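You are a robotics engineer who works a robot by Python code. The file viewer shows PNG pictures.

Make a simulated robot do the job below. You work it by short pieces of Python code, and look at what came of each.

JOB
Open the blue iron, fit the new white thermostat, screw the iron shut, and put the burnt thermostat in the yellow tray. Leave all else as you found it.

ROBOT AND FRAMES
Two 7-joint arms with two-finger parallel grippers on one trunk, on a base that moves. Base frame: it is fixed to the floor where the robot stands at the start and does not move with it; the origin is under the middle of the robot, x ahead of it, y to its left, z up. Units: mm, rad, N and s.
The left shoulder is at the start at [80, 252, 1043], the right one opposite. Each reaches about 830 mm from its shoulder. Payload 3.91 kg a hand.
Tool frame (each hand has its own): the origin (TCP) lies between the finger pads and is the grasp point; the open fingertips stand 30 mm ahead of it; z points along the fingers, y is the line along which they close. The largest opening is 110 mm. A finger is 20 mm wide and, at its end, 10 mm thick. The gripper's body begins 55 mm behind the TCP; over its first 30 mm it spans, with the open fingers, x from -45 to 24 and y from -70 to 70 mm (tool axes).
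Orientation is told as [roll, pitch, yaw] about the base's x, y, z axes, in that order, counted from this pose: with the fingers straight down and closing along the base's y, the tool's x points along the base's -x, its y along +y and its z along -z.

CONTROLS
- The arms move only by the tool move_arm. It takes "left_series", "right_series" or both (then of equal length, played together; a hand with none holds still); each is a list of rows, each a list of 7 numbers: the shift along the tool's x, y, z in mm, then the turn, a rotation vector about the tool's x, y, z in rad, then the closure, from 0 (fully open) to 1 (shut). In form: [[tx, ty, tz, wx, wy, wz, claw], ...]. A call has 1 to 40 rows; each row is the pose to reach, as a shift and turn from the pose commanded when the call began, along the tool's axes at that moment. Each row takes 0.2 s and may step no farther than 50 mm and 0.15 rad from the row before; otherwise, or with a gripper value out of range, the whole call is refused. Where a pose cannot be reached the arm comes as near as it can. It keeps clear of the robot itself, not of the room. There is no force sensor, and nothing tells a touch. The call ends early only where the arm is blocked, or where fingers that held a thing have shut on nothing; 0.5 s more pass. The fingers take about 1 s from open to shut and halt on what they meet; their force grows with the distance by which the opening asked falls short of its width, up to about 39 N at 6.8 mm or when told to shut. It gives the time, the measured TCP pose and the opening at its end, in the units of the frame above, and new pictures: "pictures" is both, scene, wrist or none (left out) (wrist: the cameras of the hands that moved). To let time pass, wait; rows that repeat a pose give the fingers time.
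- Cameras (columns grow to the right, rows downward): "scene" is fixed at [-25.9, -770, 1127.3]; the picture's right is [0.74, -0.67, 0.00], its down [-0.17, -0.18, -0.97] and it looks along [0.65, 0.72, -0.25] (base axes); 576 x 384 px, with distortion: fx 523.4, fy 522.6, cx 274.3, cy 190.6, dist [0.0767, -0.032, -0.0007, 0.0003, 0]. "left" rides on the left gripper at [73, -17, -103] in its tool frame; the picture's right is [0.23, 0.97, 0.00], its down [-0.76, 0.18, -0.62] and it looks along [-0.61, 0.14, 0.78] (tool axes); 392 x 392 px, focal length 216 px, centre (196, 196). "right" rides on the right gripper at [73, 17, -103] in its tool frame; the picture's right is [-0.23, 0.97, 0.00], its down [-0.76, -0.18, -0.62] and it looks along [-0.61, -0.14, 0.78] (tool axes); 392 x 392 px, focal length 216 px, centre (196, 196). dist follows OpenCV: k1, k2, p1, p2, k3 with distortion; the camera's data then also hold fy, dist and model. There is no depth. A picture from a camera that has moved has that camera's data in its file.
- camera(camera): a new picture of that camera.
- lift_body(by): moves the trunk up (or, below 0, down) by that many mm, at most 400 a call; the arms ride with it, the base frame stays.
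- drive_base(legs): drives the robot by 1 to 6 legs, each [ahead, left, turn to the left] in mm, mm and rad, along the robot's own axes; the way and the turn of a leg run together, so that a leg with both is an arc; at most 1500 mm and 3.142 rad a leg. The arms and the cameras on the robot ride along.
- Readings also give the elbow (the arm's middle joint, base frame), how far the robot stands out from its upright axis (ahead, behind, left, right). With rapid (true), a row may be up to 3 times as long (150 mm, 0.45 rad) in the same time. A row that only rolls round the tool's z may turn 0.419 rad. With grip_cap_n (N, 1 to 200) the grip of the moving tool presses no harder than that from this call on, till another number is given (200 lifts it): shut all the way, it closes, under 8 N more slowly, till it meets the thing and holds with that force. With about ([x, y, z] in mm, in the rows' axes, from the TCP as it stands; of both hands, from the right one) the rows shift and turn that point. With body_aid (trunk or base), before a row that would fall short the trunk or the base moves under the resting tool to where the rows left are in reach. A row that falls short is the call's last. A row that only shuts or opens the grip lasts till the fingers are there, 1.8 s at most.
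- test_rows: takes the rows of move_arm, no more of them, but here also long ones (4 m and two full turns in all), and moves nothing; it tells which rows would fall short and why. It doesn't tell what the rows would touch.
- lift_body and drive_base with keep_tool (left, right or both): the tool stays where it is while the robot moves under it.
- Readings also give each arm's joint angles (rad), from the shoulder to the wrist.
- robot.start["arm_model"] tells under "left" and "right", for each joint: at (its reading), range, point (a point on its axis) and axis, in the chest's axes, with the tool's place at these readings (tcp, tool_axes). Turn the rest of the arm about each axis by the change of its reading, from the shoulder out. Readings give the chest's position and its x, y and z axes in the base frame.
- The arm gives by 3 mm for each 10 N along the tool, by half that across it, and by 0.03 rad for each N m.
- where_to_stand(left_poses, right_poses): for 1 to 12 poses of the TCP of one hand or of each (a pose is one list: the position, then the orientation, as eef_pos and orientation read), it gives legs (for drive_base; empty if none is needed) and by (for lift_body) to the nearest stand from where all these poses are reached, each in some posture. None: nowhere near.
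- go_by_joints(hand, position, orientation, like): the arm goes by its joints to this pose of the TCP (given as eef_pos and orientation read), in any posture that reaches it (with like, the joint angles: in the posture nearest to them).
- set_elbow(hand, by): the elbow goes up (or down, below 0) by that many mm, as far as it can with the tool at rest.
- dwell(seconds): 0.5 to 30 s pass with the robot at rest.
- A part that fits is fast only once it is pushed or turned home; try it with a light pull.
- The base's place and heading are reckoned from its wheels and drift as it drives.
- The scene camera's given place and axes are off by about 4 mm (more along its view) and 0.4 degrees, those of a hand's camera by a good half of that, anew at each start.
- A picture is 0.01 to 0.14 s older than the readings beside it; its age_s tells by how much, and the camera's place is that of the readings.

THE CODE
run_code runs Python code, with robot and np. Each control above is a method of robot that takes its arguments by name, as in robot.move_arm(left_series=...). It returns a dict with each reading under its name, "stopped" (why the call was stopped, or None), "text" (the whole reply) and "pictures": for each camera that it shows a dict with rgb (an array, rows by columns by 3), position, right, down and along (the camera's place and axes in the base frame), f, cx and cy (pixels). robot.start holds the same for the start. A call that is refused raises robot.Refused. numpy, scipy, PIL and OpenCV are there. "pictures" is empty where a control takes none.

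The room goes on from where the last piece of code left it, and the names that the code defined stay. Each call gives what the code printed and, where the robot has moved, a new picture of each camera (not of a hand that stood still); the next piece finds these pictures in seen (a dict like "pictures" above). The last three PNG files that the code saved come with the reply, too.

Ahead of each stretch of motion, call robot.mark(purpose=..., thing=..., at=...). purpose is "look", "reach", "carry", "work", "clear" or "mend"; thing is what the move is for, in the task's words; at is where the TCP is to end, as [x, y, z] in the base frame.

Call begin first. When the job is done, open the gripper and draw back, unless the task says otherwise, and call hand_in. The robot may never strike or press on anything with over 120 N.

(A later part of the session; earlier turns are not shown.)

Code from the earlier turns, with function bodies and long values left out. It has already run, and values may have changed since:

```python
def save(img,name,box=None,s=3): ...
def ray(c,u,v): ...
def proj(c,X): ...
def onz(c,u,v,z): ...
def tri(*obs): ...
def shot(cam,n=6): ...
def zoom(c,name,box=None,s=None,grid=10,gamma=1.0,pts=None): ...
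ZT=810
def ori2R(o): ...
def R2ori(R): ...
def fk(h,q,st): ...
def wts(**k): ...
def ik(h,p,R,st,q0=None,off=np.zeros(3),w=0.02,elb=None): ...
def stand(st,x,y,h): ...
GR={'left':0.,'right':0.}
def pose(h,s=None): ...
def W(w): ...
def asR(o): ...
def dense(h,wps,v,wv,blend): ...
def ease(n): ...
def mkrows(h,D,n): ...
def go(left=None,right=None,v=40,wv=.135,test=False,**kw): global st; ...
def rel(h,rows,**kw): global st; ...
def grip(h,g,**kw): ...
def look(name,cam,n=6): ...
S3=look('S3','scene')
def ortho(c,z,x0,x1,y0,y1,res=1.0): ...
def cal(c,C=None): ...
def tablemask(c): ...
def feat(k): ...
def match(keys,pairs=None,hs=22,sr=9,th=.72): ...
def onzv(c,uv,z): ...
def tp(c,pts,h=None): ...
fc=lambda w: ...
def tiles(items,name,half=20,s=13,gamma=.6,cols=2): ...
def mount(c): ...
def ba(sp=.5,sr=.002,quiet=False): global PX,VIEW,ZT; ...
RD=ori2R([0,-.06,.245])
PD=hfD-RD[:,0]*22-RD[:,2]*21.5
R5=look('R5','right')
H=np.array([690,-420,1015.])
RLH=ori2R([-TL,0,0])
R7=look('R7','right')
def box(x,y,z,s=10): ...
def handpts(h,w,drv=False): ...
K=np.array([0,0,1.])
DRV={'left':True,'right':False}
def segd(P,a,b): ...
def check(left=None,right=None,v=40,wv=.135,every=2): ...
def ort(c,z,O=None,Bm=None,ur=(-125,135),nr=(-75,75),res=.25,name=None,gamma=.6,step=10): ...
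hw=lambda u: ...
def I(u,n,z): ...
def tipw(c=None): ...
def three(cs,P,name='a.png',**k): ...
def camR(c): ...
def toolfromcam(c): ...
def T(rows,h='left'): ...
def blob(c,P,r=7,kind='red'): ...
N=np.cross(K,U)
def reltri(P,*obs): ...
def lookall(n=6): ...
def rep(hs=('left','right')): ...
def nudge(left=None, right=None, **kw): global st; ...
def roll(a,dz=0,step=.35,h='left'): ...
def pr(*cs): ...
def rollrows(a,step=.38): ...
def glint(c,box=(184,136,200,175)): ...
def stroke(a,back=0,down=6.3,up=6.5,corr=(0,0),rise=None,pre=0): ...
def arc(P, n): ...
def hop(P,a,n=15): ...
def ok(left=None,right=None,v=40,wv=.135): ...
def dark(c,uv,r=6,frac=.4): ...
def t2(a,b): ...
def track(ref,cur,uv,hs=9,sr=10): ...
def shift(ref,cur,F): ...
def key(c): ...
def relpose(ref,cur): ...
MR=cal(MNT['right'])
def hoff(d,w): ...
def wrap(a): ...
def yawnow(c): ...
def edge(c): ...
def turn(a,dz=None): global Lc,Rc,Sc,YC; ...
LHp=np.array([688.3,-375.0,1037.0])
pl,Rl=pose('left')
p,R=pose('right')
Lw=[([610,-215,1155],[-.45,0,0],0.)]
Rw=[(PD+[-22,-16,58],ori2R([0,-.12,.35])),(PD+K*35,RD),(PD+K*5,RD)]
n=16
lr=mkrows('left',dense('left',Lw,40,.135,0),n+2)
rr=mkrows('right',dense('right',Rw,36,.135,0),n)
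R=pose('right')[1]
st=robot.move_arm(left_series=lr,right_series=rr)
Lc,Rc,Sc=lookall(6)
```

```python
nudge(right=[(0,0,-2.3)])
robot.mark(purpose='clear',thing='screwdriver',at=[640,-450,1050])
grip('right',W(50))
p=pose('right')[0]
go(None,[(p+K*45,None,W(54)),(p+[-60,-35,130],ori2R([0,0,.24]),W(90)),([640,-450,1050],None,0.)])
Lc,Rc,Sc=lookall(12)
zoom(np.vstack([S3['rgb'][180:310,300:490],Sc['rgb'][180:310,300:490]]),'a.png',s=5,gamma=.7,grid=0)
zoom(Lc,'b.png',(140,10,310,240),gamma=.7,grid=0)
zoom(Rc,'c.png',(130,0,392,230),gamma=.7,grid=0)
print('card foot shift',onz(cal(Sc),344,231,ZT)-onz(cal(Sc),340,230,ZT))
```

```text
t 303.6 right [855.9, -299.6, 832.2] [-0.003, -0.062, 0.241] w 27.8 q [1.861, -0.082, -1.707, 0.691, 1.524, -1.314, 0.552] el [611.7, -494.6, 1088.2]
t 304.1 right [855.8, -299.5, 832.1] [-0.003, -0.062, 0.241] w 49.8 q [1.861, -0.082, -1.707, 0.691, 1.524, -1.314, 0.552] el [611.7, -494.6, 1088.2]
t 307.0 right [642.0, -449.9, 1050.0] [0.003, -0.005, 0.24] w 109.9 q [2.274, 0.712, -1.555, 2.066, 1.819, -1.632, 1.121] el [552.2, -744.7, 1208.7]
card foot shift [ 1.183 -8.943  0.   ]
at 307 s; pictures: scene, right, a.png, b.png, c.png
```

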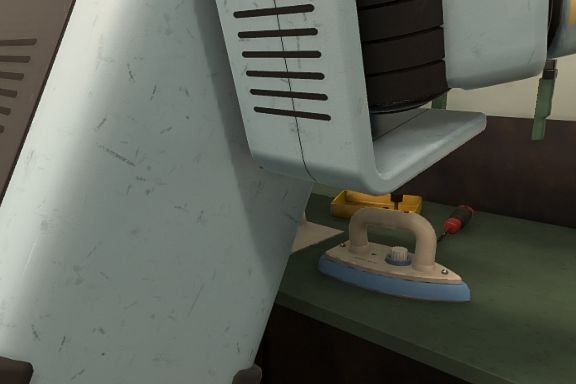

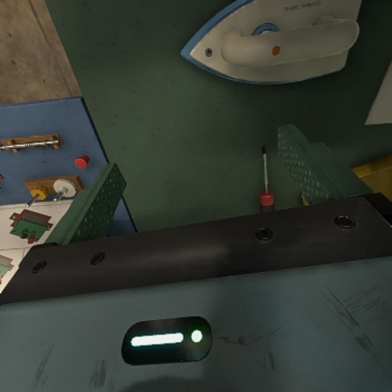

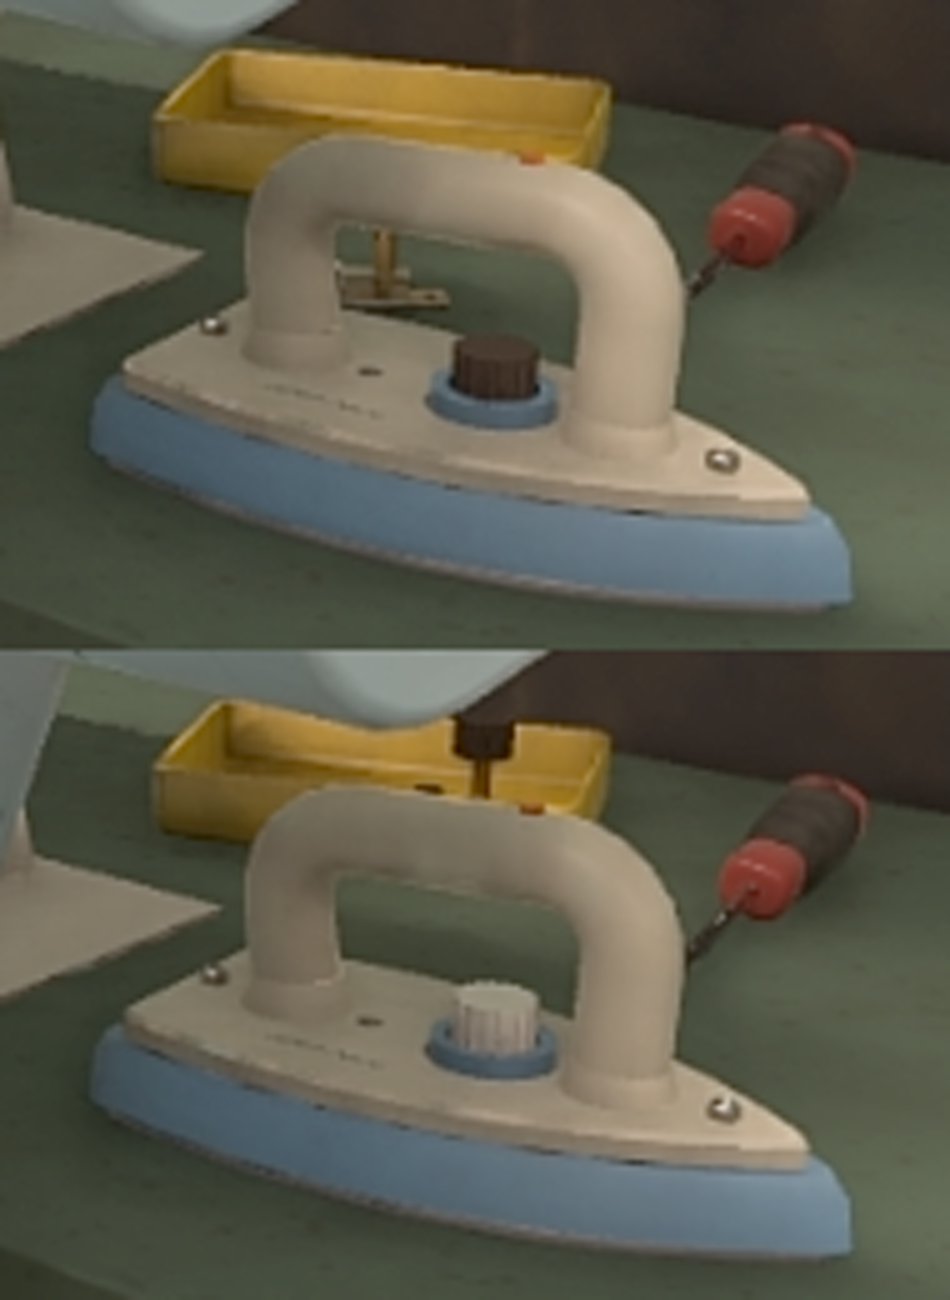

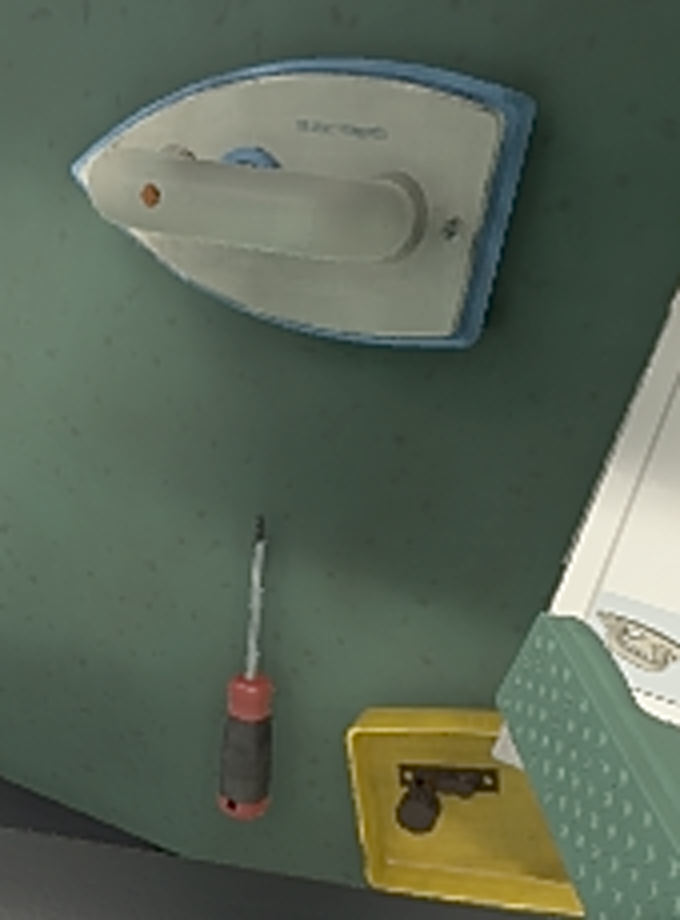

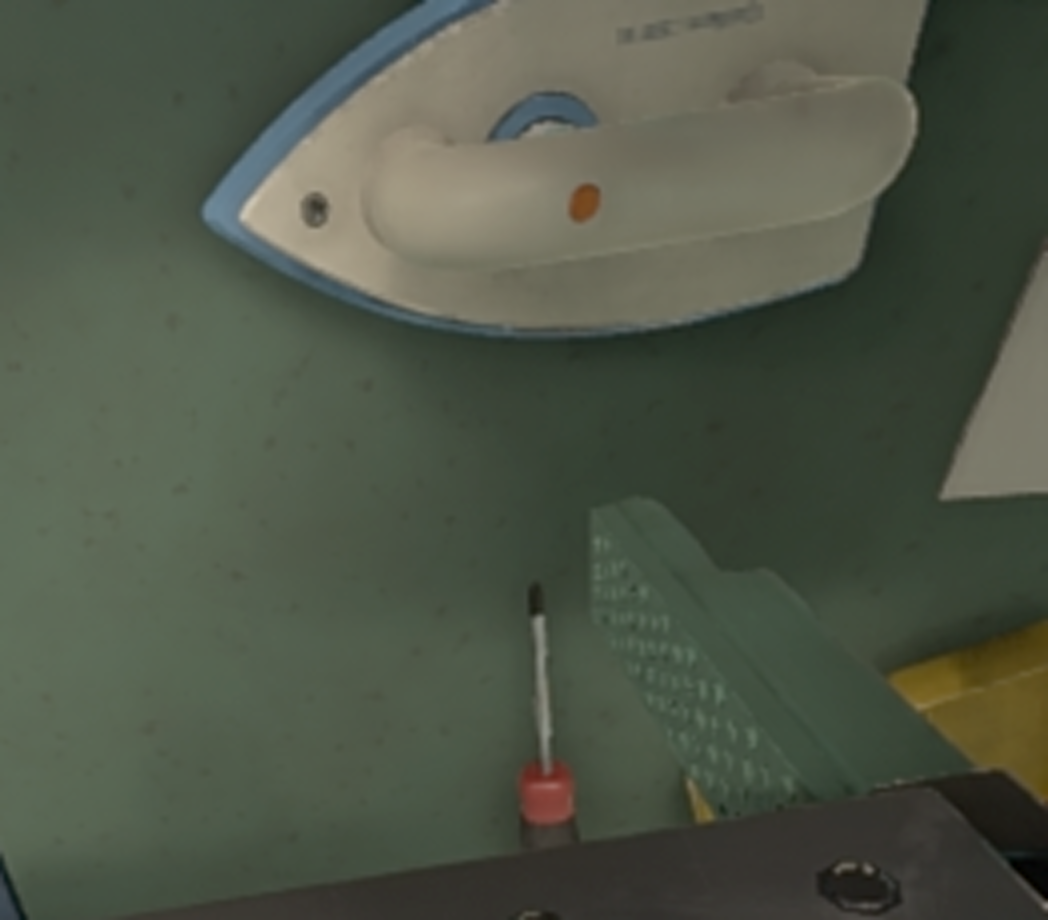

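Request:
hand_in()

```text
Handed in.
```

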